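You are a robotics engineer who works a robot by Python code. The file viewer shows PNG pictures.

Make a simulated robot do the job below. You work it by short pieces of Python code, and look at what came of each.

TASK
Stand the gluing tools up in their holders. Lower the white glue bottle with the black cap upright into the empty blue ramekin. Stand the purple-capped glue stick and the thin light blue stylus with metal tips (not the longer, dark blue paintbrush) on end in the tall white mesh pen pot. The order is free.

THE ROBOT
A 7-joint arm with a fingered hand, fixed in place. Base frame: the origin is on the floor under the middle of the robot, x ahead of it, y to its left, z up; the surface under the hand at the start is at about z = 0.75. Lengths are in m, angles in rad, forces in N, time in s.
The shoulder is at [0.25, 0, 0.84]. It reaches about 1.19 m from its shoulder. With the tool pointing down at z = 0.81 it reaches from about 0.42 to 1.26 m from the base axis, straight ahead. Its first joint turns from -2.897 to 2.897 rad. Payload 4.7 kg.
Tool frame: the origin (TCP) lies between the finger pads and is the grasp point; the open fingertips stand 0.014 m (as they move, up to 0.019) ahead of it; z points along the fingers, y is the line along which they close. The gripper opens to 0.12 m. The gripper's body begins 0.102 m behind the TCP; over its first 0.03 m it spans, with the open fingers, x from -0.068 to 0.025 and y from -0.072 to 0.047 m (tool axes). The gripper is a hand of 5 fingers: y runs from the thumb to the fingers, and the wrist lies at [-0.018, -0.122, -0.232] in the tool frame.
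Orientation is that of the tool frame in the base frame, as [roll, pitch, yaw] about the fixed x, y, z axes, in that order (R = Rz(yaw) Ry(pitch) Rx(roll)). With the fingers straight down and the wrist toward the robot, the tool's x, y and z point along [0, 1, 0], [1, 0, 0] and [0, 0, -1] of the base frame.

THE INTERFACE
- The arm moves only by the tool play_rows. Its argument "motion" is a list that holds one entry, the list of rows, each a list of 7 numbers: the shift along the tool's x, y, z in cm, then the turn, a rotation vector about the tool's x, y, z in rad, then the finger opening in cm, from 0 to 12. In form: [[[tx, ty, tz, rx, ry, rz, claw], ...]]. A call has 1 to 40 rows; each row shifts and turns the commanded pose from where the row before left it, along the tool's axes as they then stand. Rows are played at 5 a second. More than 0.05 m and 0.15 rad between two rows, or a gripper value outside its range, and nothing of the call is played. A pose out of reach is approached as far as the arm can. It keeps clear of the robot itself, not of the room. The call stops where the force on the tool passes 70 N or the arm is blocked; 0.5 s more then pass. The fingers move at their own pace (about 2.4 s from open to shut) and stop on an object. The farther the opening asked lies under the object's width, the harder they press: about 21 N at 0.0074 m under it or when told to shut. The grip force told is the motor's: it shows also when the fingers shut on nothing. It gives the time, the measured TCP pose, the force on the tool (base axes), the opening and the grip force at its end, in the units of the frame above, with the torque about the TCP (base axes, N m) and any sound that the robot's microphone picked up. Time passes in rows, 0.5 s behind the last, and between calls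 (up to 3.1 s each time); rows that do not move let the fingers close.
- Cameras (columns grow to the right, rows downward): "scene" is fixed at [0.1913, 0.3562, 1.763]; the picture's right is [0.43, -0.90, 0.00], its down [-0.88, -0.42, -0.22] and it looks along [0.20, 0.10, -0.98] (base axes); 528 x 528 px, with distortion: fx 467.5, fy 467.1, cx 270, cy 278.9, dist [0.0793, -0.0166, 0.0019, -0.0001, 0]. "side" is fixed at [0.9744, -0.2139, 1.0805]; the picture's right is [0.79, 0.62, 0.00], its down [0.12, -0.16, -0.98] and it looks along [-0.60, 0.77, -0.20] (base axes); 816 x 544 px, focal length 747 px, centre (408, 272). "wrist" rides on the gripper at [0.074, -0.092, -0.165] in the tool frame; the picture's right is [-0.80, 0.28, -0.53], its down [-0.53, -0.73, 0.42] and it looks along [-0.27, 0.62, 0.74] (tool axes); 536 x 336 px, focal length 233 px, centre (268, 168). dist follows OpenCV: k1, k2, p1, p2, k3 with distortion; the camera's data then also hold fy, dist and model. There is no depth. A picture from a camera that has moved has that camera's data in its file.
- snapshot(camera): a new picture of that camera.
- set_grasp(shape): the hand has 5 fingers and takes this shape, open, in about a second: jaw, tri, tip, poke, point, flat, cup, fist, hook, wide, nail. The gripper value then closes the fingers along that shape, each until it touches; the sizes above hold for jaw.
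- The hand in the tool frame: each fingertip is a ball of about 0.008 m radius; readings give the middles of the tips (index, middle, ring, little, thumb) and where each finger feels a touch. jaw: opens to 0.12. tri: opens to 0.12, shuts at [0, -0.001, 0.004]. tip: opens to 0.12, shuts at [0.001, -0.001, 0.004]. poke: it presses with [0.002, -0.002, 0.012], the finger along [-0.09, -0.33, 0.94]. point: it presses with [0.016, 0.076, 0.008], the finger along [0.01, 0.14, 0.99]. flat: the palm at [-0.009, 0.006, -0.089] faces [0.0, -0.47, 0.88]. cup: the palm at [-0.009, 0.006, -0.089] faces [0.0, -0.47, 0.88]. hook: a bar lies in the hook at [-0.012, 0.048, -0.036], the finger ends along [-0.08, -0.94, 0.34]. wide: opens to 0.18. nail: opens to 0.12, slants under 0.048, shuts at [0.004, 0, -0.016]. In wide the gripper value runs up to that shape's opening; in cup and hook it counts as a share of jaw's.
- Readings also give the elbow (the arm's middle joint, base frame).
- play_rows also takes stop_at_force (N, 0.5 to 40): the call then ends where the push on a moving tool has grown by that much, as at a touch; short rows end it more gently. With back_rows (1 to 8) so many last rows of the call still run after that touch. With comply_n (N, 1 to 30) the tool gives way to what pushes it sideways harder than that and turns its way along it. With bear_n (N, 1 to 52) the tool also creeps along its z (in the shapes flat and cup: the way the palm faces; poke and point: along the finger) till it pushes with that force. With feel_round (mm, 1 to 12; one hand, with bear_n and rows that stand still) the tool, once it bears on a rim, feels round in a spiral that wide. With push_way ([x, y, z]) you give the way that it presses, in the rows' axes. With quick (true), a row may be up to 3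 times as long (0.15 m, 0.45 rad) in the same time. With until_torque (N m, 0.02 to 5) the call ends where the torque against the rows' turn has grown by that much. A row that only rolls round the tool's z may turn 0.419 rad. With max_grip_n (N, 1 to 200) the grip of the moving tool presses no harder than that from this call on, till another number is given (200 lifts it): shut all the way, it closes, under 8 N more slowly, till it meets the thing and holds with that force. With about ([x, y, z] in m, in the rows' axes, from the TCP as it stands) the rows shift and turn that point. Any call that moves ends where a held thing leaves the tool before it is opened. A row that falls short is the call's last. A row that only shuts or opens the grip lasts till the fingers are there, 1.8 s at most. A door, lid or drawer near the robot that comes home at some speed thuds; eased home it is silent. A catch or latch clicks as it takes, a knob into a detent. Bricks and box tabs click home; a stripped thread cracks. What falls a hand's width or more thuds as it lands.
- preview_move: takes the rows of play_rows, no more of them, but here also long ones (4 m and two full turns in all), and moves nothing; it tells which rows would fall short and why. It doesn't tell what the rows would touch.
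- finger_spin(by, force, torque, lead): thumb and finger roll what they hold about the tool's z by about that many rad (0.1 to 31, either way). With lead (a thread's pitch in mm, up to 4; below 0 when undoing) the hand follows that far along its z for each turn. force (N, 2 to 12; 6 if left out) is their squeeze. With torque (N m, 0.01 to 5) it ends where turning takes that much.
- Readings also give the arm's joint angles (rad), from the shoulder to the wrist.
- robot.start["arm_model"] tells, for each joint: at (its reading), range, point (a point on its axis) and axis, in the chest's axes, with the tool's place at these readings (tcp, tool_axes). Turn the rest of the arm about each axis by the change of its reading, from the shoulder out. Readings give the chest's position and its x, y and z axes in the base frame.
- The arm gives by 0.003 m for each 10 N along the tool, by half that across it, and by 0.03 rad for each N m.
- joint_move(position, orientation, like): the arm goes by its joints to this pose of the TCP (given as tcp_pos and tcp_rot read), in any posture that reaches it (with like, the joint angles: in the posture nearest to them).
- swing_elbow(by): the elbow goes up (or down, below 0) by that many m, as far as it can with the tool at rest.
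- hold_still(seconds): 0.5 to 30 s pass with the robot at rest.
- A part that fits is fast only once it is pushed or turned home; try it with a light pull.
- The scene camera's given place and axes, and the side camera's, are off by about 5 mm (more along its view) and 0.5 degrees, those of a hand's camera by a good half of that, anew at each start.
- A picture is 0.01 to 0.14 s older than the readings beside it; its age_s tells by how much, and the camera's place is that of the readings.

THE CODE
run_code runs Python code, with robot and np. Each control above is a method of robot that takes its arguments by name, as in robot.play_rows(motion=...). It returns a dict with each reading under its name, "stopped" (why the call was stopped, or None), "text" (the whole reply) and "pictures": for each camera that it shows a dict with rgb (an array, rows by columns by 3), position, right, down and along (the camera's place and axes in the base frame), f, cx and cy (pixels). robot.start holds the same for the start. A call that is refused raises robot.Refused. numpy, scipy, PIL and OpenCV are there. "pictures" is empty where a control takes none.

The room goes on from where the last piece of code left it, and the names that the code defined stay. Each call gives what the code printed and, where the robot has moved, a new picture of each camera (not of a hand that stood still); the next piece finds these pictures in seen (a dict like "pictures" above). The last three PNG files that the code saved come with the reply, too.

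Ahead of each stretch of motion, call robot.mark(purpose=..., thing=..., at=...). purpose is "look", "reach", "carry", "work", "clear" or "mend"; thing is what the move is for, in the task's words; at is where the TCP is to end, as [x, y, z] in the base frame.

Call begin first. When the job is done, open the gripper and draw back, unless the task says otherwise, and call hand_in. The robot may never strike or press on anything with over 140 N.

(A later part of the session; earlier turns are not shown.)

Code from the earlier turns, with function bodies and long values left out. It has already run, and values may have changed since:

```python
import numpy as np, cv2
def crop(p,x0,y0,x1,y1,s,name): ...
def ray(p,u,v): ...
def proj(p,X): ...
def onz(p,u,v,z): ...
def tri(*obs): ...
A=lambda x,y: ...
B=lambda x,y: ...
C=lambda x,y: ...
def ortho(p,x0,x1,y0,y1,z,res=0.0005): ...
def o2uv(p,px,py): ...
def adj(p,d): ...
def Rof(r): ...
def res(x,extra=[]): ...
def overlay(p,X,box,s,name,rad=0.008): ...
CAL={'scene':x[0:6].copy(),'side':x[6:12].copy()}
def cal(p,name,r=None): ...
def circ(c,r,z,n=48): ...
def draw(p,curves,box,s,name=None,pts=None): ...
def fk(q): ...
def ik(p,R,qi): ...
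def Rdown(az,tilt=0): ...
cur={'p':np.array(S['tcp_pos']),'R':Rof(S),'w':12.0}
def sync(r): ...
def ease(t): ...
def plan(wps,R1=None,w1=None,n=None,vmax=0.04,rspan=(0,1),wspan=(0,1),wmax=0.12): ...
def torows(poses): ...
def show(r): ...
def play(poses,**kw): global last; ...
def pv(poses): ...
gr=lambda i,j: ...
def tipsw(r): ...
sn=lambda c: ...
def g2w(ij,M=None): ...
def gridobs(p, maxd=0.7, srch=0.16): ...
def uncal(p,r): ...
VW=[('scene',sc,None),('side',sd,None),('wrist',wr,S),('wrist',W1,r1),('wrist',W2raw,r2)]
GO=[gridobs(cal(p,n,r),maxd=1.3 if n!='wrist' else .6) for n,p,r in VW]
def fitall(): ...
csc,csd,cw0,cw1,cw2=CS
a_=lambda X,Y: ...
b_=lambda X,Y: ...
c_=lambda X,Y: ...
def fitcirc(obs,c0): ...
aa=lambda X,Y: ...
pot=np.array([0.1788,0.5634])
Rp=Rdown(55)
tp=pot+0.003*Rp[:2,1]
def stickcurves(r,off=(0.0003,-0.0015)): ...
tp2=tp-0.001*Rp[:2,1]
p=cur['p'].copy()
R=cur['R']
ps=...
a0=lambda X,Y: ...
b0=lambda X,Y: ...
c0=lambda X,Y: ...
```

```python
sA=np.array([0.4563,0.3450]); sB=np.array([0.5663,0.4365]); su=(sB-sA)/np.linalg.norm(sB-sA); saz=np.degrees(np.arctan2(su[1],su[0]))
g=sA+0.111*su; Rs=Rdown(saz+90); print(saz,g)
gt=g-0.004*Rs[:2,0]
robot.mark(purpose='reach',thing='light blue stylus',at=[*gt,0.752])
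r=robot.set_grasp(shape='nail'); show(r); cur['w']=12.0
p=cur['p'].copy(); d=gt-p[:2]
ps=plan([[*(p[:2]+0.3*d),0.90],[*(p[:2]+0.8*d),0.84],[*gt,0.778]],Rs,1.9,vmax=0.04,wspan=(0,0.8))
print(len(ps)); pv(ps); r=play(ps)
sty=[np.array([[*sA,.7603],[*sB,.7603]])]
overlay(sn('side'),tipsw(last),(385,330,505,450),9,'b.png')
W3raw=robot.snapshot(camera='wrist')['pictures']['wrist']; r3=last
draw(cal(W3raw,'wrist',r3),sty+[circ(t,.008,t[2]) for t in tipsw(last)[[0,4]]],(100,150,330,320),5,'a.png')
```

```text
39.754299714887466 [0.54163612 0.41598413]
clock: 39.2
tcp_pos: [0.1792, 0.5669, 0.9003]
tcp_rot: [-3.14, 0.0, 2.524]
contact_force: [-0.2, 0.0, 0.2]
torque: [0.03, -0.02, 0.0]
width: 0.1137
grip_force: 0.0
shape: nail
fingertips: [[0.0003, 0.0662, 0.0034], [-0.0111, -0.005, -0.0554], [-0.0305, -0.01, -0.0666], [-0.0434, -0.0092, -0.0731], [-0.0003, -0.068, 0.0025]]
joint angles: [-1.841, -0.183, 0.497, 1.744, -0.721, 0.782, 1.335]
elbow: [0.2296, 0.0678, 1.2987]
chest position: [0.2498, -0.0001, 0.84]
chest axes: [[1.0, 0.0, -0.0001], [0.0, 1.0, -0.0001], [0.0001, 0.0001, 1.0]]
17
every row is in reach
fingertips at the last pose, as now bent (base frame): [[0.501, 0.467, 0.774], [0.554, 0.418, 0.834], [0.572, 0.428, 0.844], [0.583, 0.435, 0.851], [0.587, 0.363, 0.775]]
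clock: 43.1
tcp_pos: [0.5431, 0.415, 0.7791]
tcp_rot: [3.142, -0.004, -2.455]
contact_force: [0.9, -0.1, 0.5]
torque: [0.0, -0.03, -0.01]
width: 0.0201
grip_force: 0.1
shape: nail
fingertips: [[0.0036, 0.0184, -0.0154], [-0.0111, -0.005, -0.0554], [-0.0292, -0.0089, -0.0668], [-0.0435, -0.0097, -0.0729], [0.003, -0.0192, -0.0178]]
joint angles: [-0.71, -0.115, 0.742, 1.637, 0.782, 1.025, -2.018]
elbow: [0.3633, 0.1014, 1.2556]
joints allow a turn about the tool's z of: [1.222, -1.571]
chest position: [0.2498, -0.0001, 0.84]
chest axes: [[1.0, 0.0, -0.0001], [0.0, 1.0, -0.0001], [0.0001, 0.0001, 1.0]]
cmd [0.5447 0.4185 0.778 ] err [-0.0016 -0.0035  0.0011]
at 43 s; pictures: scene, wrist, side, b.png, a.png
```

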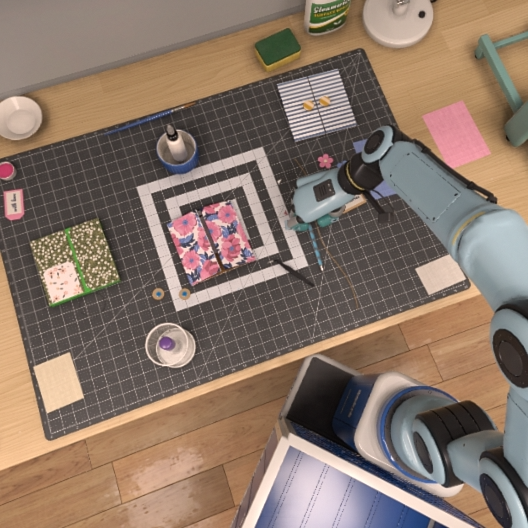

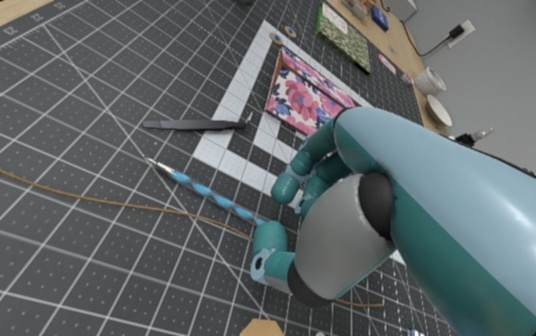

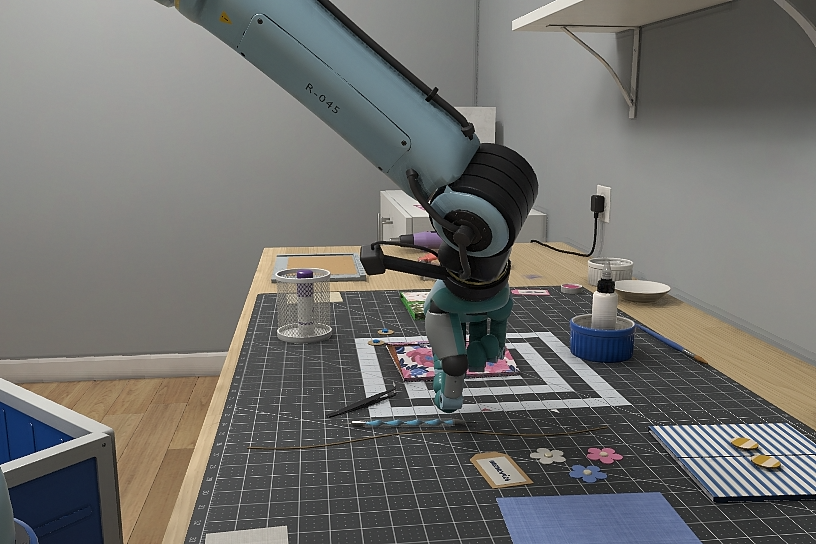

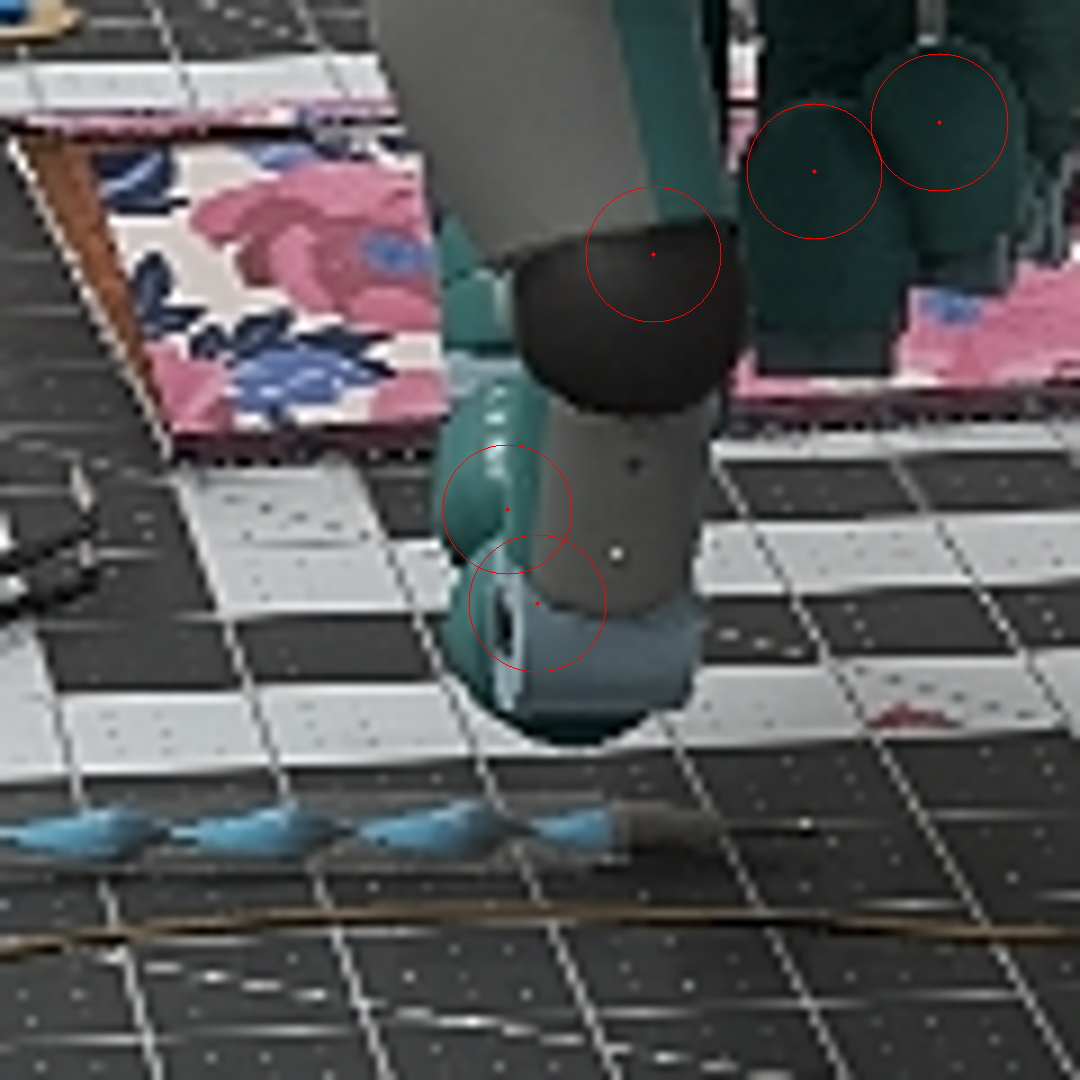

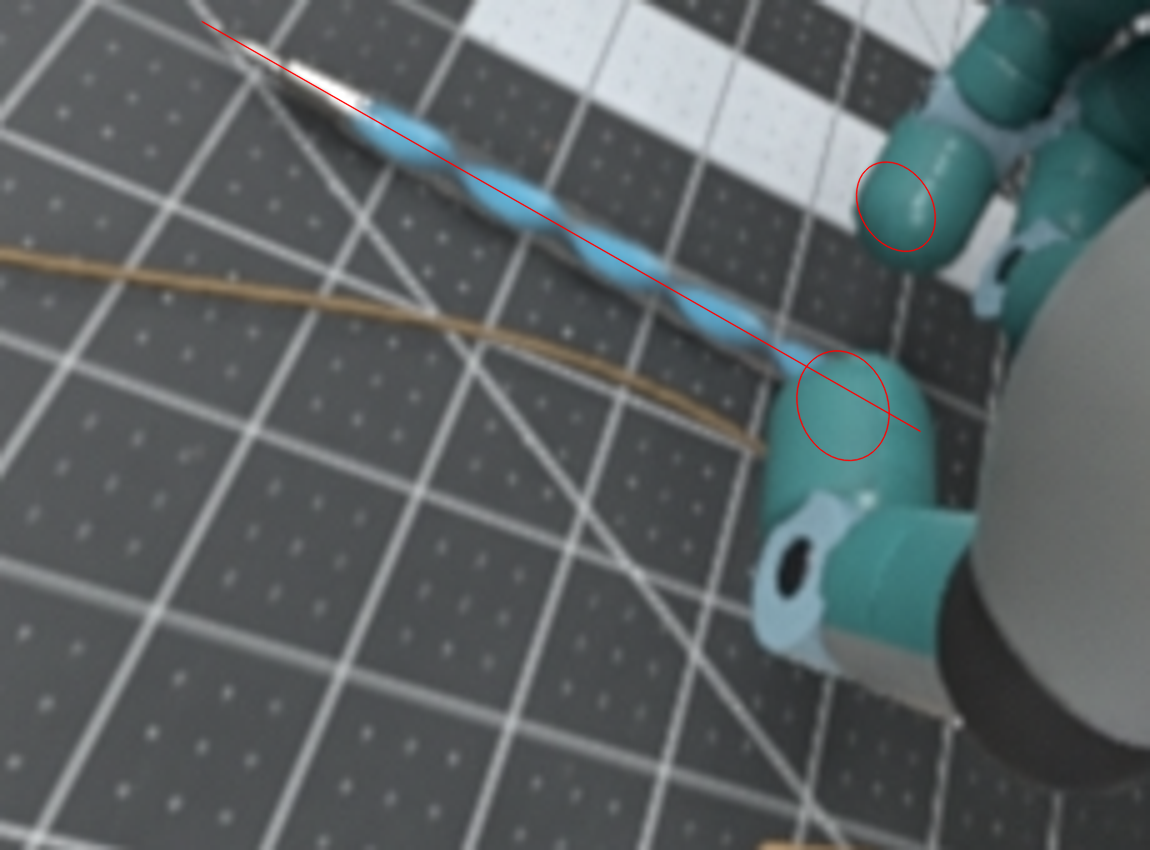

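```python
VW.append(('wrist',W3raw,r3)); GO.append(gridobs(cal(W3raw,'wrist',r3),maxd=.5))
y,CS,s_=fitall(); print(len(GO[-1]),y[:18].reshape(3,6).round(4),y[18:22].round(4),y[22:].reshape(-1,6).round(4))
CAL['scene'],CAL['side'],dW,MAT=y[0:6],y[6:12],y[12:18],y[18:22]
csc,csd,cw0,cw1,cw2,cw3=CS
a3=lambda X,Y:(cw3,100+X/5-.5,150+Y/5-.5)
e1=tri(a0(129,197),b0(1082,221))[0]; e2=tri(a0(108,745),b0(318,231),c0(372,722),a3(360,116))[0]
print(e1,e2)
su=(e1-e2)[:2]/np.linalg.norm((e1-e2)[:2]); sn_=np.array([-su[1],su[0]])
for X,Y in [(405,136),(510,196),(617,256),(718,313)]:
    q=onz(*a3(X,Y),MAT[0]+.0046); print(((q-e2)[:2]@su).round(4),((q-e2)[:2]@sn_).round(4))
print('near tip',((onz(*a3(228,38),MAT[0]+.0046)-e2)[:2]@su).round(4))
g=e2[:2]+su*0.087
mid=tipsw(last)[[0,4]].mean(0); corr=g-mid[:2]; print('corr',corr,corr@su,corr@sn_)
p=cur['p'].copy()
r=play(plan([[*(p[:2]+corr),0.766],[*(p[:2]+corr),0.7535]],n=5))
mid=tipsw(last)[[0,4]].mean(0); print('left',(g-mid[:2])@su,(g-mid[:2])@sn_,mid)
overlay(sn('side'),tipsw(last),(385,350,505,470),9,'b.png')
draw(sn('wrist'),[np.array([e2,e1])]+[circ(t,.008,t[2]) for t in tipsw(last)[[0,4]]],(190,150,330,290),8,'a.png')
```

```text
178 [[ 0.003   0.0001 -0.0026 -0.0048  0.0014 -0.0031]
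 [-0.0021  0.0066  0.0015 -0.0003 -0.0043 -0.008 ]
 [ 0.004   0.001  -0.0005  0.0072 -0.004  -0.0035]] [ 0.7555  0.2471  0.6021 -0.7854] [[-0.0002  0.0001 -0.0004 -0.0001  0.0006 -0.0002]
 [ 0.0004  0.0003 -0.0007 -0.0001  0.0006  0.0002]
 [-0.     -0.0003  0.0003  0.     -0.0006 -0.    ]
 [-0.0002 -0.0002  0.0008  0.0001 -0.0002  0.0003]]
[0.5662 0.4384 0.7603] [0.4751 0.3623 0.7598]
0.0078 0.0003
0.0276 0.0003
0.0488 0.0005
0.07 0.0006
near tip -0.0229
corr [0.00102072 0.00542922] 0.004264013240312648 0.0035123318191623352
clock: 44.5
tcp_pos: [0.5443, 0.4207, 0.754]
tcp_rot: [3.142, -0.004, -2.455]
contact_force: [0.4, -0.6, 0.4]
torque: [-0.01, -0.02, 0.0]
width: 0.0203
grip_force: 0.1
shape: nail
fingertips: [[0.0036, 0.0184, -0.0154], [-0.0111, -0.005, -0.0554], [-0.0292, -0.0089, -0.0668], [-0.0435, -0.0097, -0.0729], [0.003, -0.0192, -0.0178]]
joint angles: [-0.719, -0.087, 0.768, 1.628, 0.803, 0.988, -2.047]
elbow: [0.374, 0.1107, 1.2458]
joints allow a turn about the tool's z of: [1.222, -1.571]
chest position: [0.2498, -0.0001, 0.84]
chest axes: [[1.0, 0.0, -0.0001], [0.0, 1.0, -0.0001], [0.0001, 0.0001, 1.0]]
cmd [0.5457 0.424  0.7535] err [-0.0014 -0.0033  0.0005]
left -0.0003111841610905926 -9.288228518613713e-05 [0.5420484  0.41834609 0.77061323]
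at 44 s; pictures: scene, wrist, side, b.png, a.png
```

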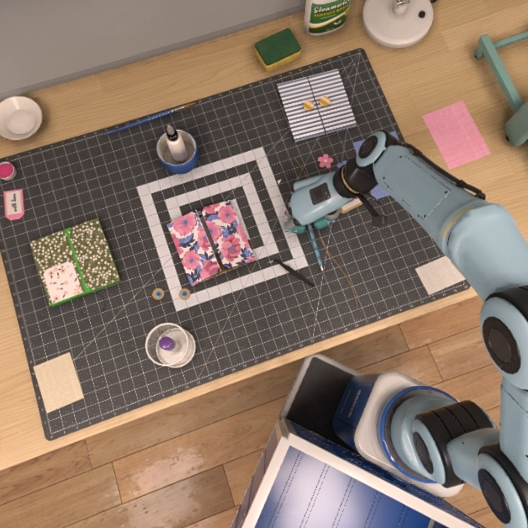

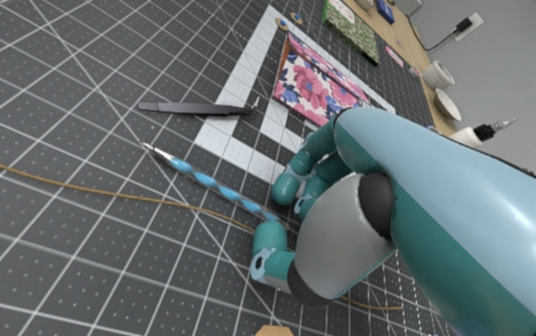

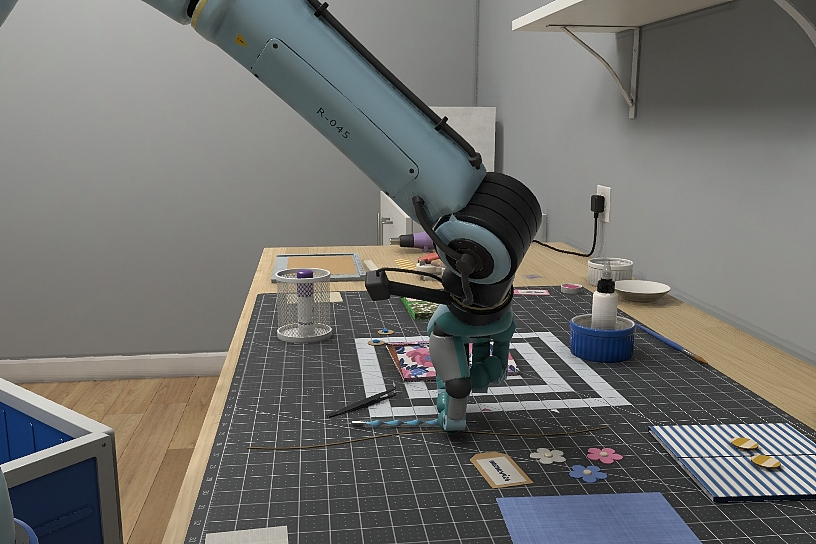

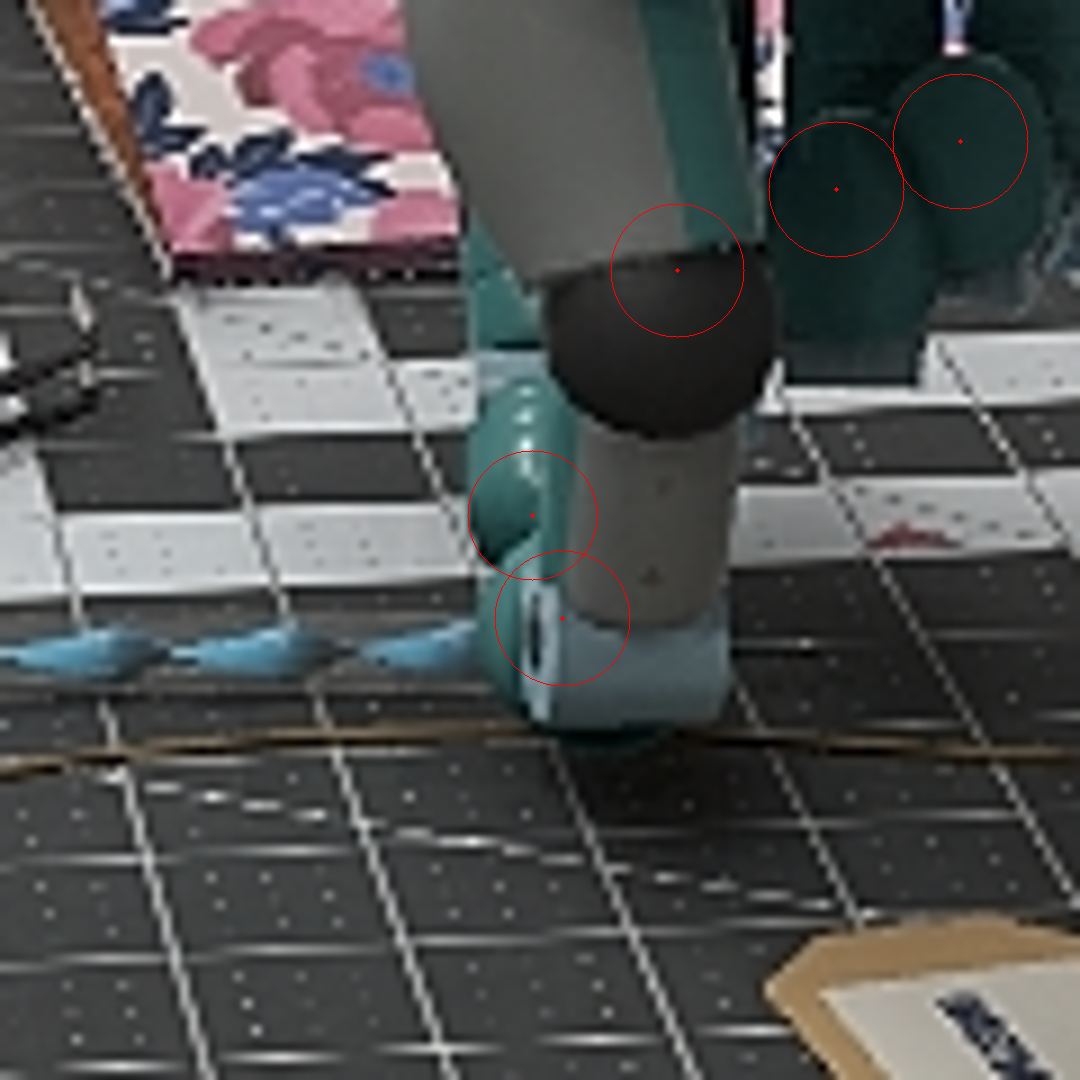

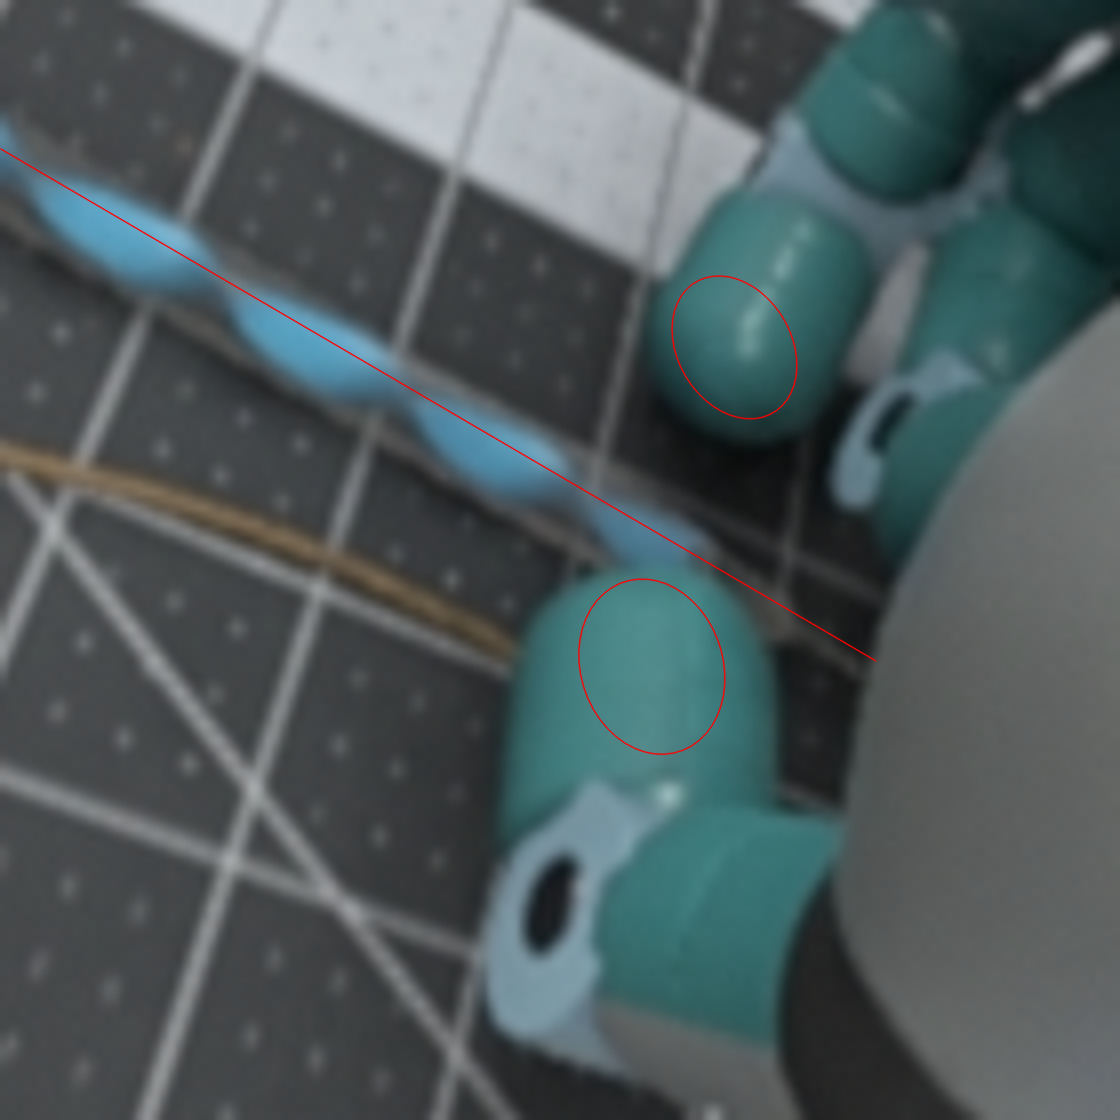

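```python
robot.mark(purpose='reach',thing='light blue stylus',at=[0.5443,0.4207,0.748])
r=robot.play_rows(motion=[[[0,0,0,0,0,0,1.9]]*5],bear_n=3); show(r); last=r
if r.get('mean force',r['contact_force'])[2]>1.5 or r['contact_force'][2]>2:
    r=robot.play_rows(motion=[[[0,0,0,0,0,0,0]]*3],bear_n=3,max_grip_n=5); show(r); last=r; cur['w']=0
sync(last)
overlay(sn('side'),tipsw(last),(385,350,505,470),9,'b.png')
draw(sn('wrist'),[np.array([e2,e1])]+[circ(t,.008,t[2]) for t in tipsw(last)[[0,4]]],(190,150,330,290),8,'a.png')
```

```text
clock: 45.8
tcp_pos: [0.5447, 0.4217, 0.7472]
tcp_rot: [-3.14, -0.002, -2.458]
contact_force: [0.1, 0.1, -0.6]
mean force: [0.13, 0.1, 0.09]
torque: [-0.02, -0.02, -0.03]
width: 0.0203
grip_force: 0.1
shape: nail
fingertips: [[0.0036, 0.0184, -0.0154], [-0.0111, -0.005, -0.0554], [-0.0292, -0.0089, -0.0668], [-0.0435, -0.0097, -0.0729], [0.003, -0.0192, -0.0178]]
joint angles: [-0.719, -0.084, 0.775, 1.628, 0.81, 0.979, -2.058]
elbow: [0.3721, 0.1106, 1.2431]
joints allow a turn about the tool's z of: [3.84, -1.571]
chest position: [0.2498, -0.0001, 0.84]
chest axes: [[1.0, 0.0, -0.0001], [0.0, 1.0, -0.0001], [0.0001, 0.0001, 1.0]]
at 46 s; pictures: scene, wrist, side, b.png, a.png
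```

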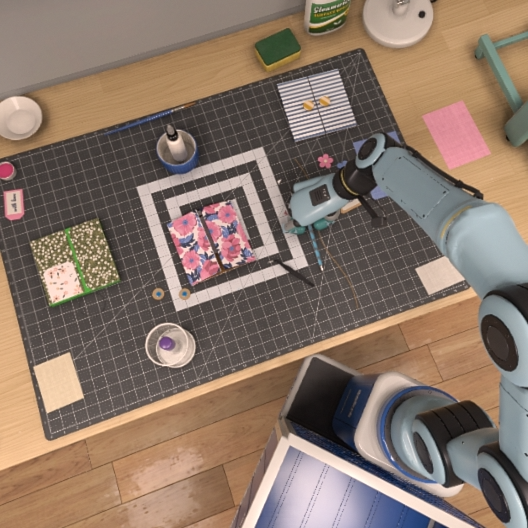

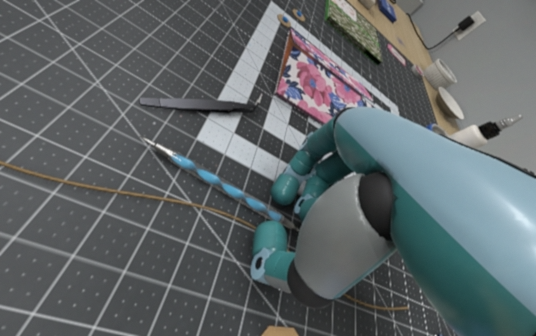

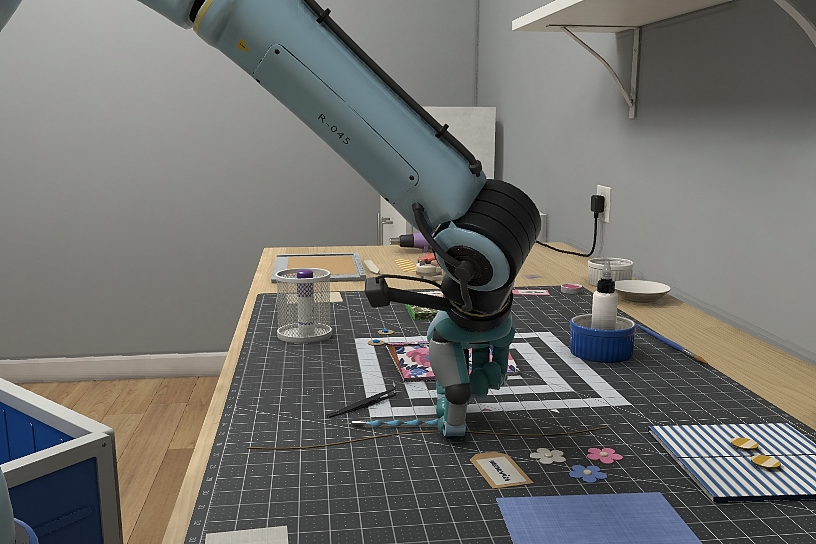

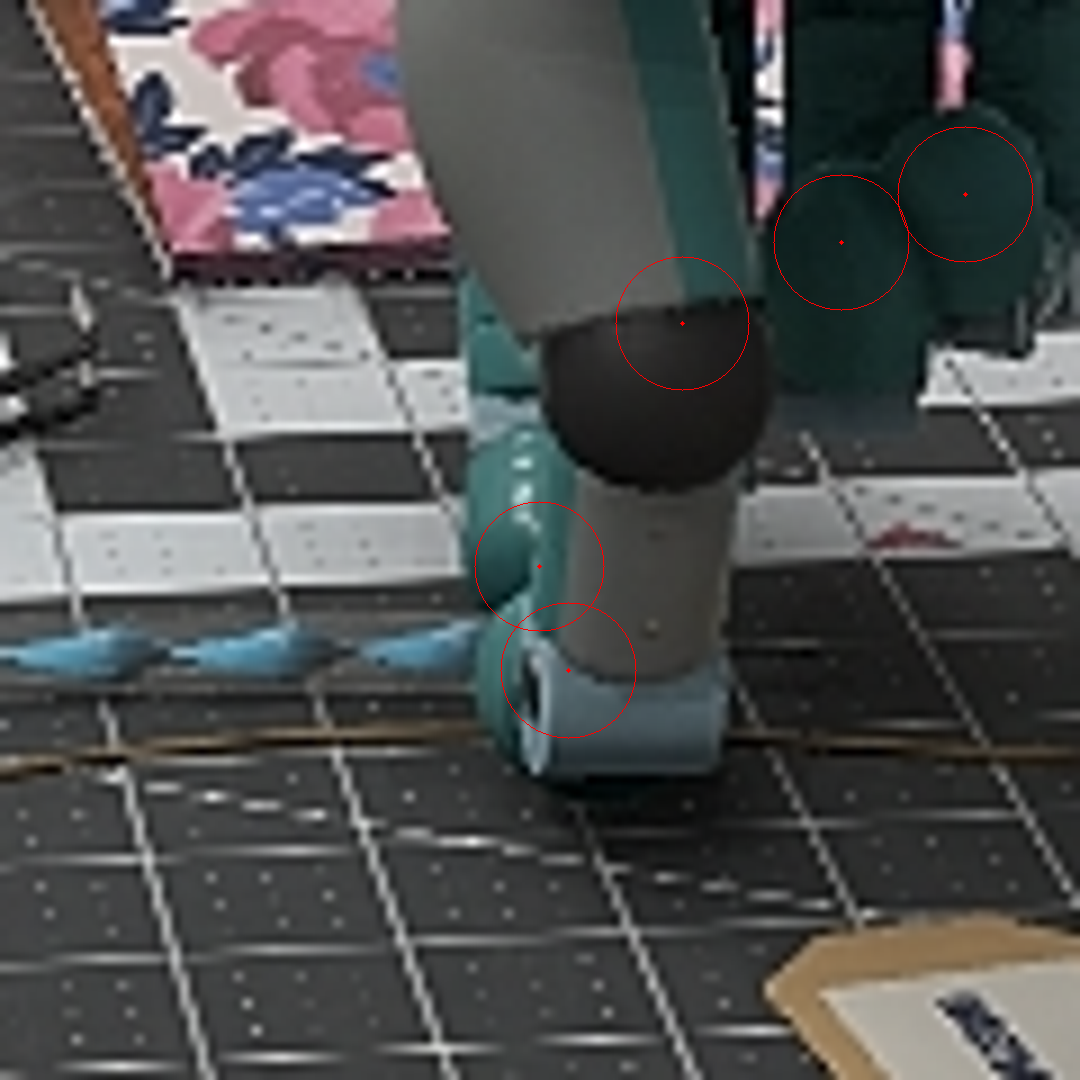

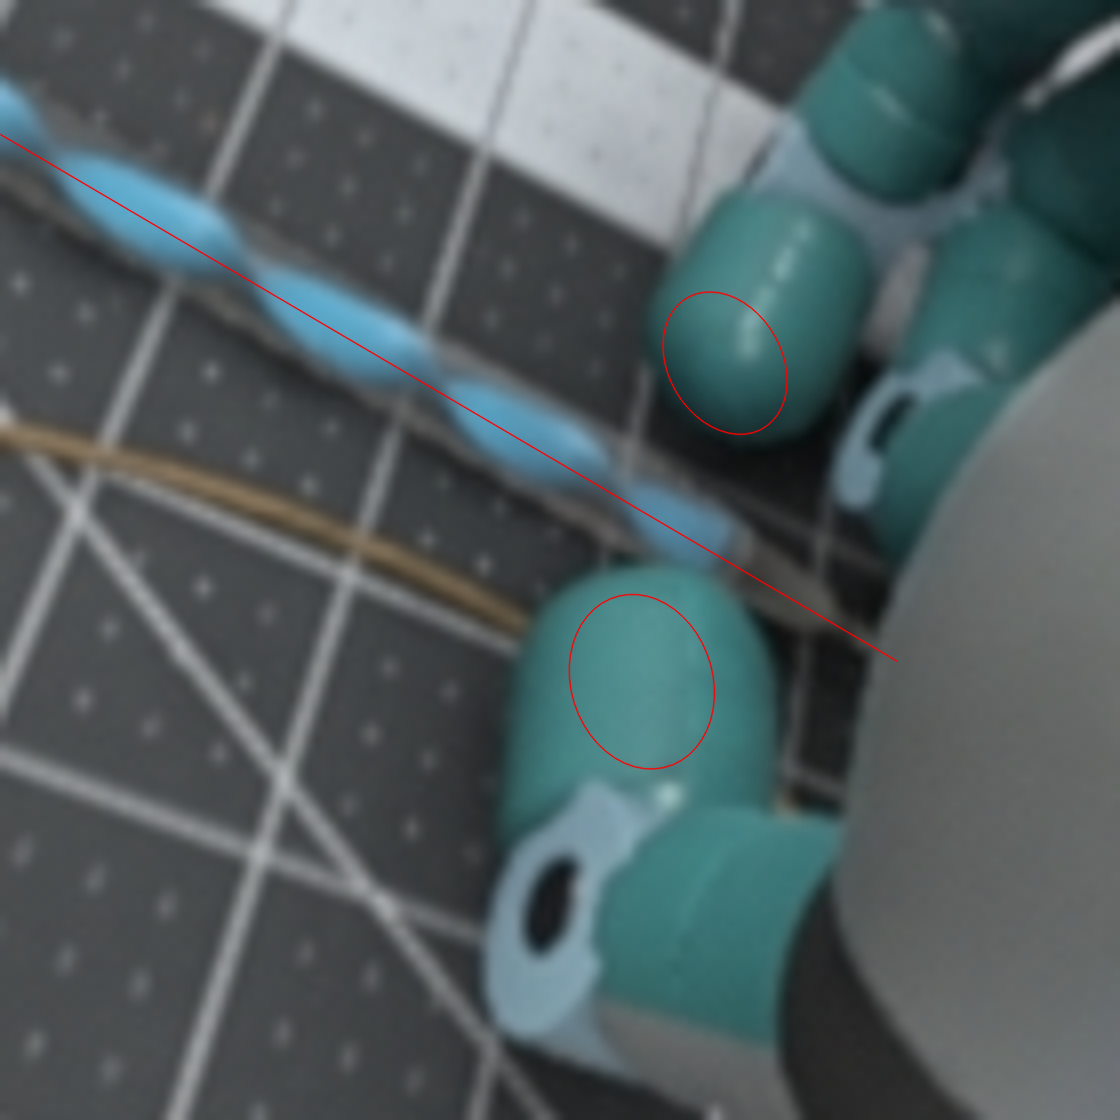

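```python
r=robot.play_rows(motion=[[[0,0,0,0,0,0,1.9]]*5],bear_n=3); show(r); last=r
if r.get('mean force',r['contact_force'])[2]>1.5 or r['contact_force'][2]>2:
    r=robot.play_rows(motion=[[[0,0,0,0,0,0,0]]*3],bear_n=3,max_grip_n=5); show(r); last=r; cur['w']=0
sync(last)
overlay(sn('side'),tipsw(last),(385,350,505,470),9,'b.png')
draw(sn('wrist'),[np.array([e2,e1])]+[circ(t,.008,t[2]) for t in tipsw(last)[[0,4]]],(190,150,330,290),8,'a.png')
```

```text
clock: 46.9
tcp_pos: [0.5444, 0.4212, 0.7463]
tcp_rot: [-3.14, -0.002, -2.458]
contact_force: [-0.7, -0.6, 4.5]
mean force: [-0.31, -0.48, 2.32]
torque: [0.0, 0.02, -0.02]
width: 0.0205
grip_force: 0.0
shape: nail
fingertips: [[0.0036, 0.0184, -0.0154], [-0.0111, -0.005, -0.0554], [-0.0292, -0.0089, -0.0668], [-0.0435, -0.0097, -0.0729], [0.003, -0.0192, -0.0178]]
touch: [[0.0075, 0.0131, -0.0076], -, -, -, -]
joint angles: [-0.719, -0.082, 0.777, 1.628, 0.81, 0.977, -2.059]
elbow: [0.3753, 0.1123, 1.2462]
joints allow a turn about the tool's z of: [3.84, -1.571]
chest position: [0.2497, -0.0002, 0.84]
chest axes: [[1.0, 0.0, 0.0], [0.0, 1.0, 0.0], [0.0, 0.0, 1.0]]
clock: 49.2
tcp_pos: [0.5448, 0.4214, 0.7463]
tcp_rot: [-3.14, -0.002, -2.458]
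contact_force: [0.6, 0.3, 2.7]
mean force: [0.79, -0.02, 2.56]
torque: [-0.01, 0.01, 0.02]
width: 0.0034
grip_force: 5.0
shape: nail
fingertips: [[0.0051, 0.0096, -0.0147], [-0.0091, -0.0034, -0.0674], [-0.0302, -0.0083, -0.0751], [-0.0434, -0.0075, -0.0827], [0.003, -0.0116, -0.0179]]
touch: [[0.0054, 0.0031, -0.0124], -, -, -, [0.0027, -0.0067, -0.0134]]
joint angles: [-0.719, -0.082, 0.777, 1.628, 0.81, 0.977, -2.059]
elbow: [0.3753, 0.1123, 1.2462]
joints allow a turn about the tool's z of: [3.84, -1.571]
chest position: [0.2498, -0.0001, 0.84]
chest axes: [[1.0, 0.0, -0.0001], [0.0, 1.0, -0.0001], [0.0001, 0.0001, 1.0]]
at 49 s; pictures: scene, wrist, side, b.png, a.png
```

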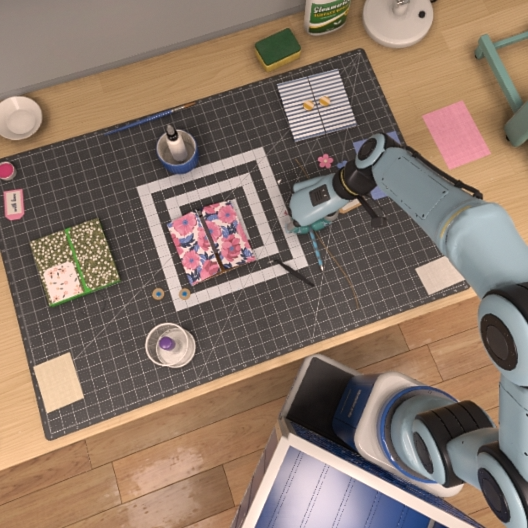

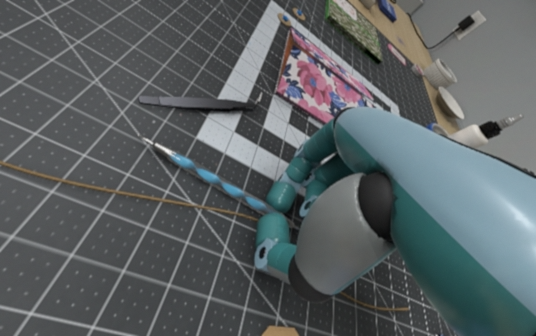

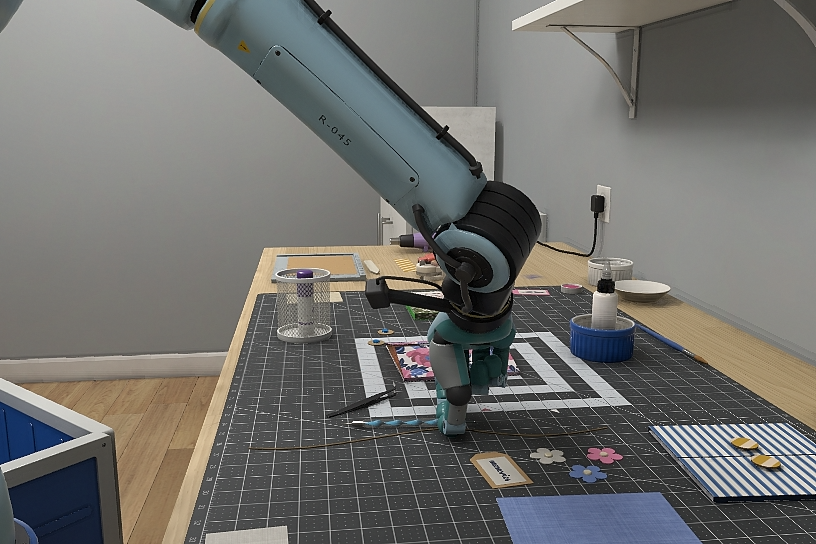

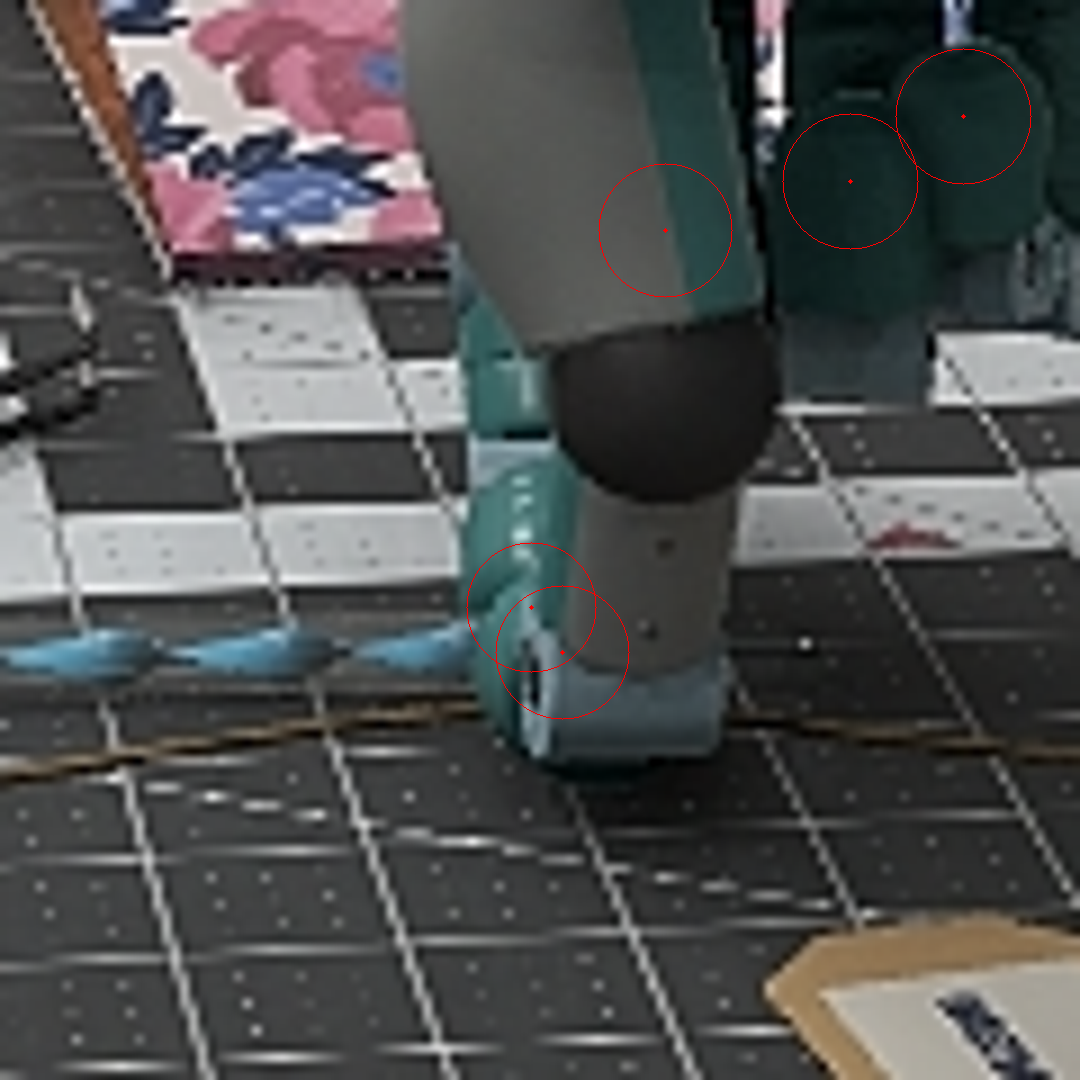

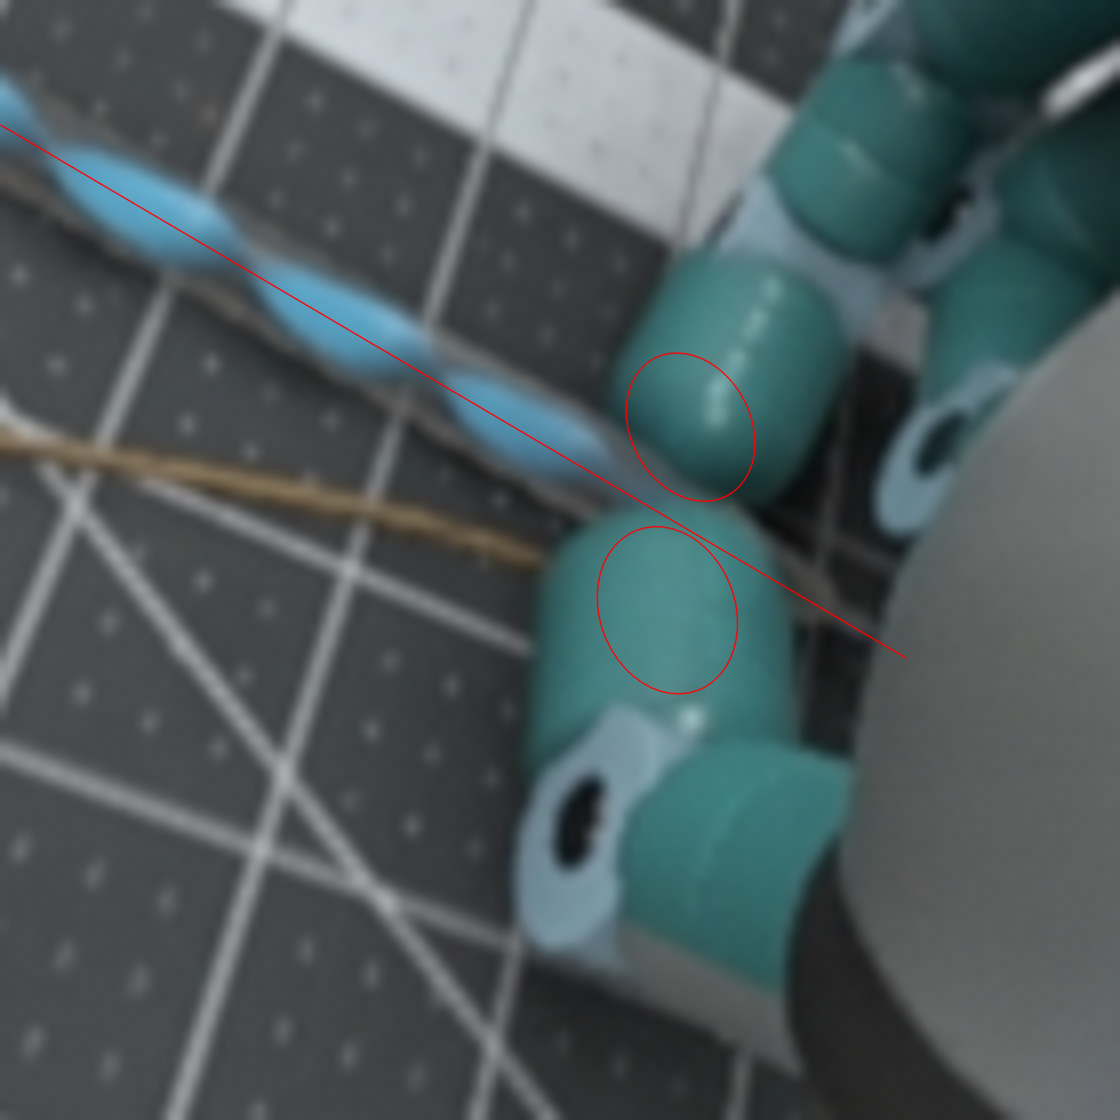

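```python
robot.mark(purpose='carry',thing='light blue stylus',at=[0.175,0.545,0.875])
p=cur['p'].copy();R=cur['R']
r=play([(p+[0,0,dz],R,0) for dz in (.005,.013,.021,.029)])
draw(sn('side'),[],(330,350,530,470),6,'b.png')
draw(sn('wrist'),[],(100,110,330,290),5,'a.png')
```

```text
clock: 50.5
tcp_pos: [0.5442, 0.4212, 0.7753]
tcp_rot: [-3.139, -0.006, -2.456]
contact_force: [-0.1, -1.0, -0.1]
torque: [0.01, -0.02, 0.0]
width: 0.0025
grip_force: 4.7
shape: nail
fingertips: [[0.0054, 0.0076, -0.0149], [-0.0101, -0.0031, -0.068], [-0.0294, -0.0061, -0.0751], [-0.0448, -0.0066, -0.0825], [0.003, -0.0116, -0.0179]]
touch: [[0.0011, 0.0024, -0.0107], -, -, -, [0.0023, -0.0048, -0.0112]]
joint angles: [-0.719, -0.105, 0.745, 1.628, 0.785, 1.014, -2.014]
elbow: [0.3669, 0.1005, 1.2517]
joints allow a turn about the tool's z of: [1.222, -1.571]
chest position: [0.2498, -0.0001, 0.84]
chest axes: [[1.0, 0.0, -0.0001], [0.0, 1.0, -0.0001], [0.0001, 0.0001, 1.0]]
cmd [0.5448 0.4214 0.7753] err [-0.0006 -0.0002  0.    ]
at 50 s; pictures: scene, wrist, side, b.png, a.png
```

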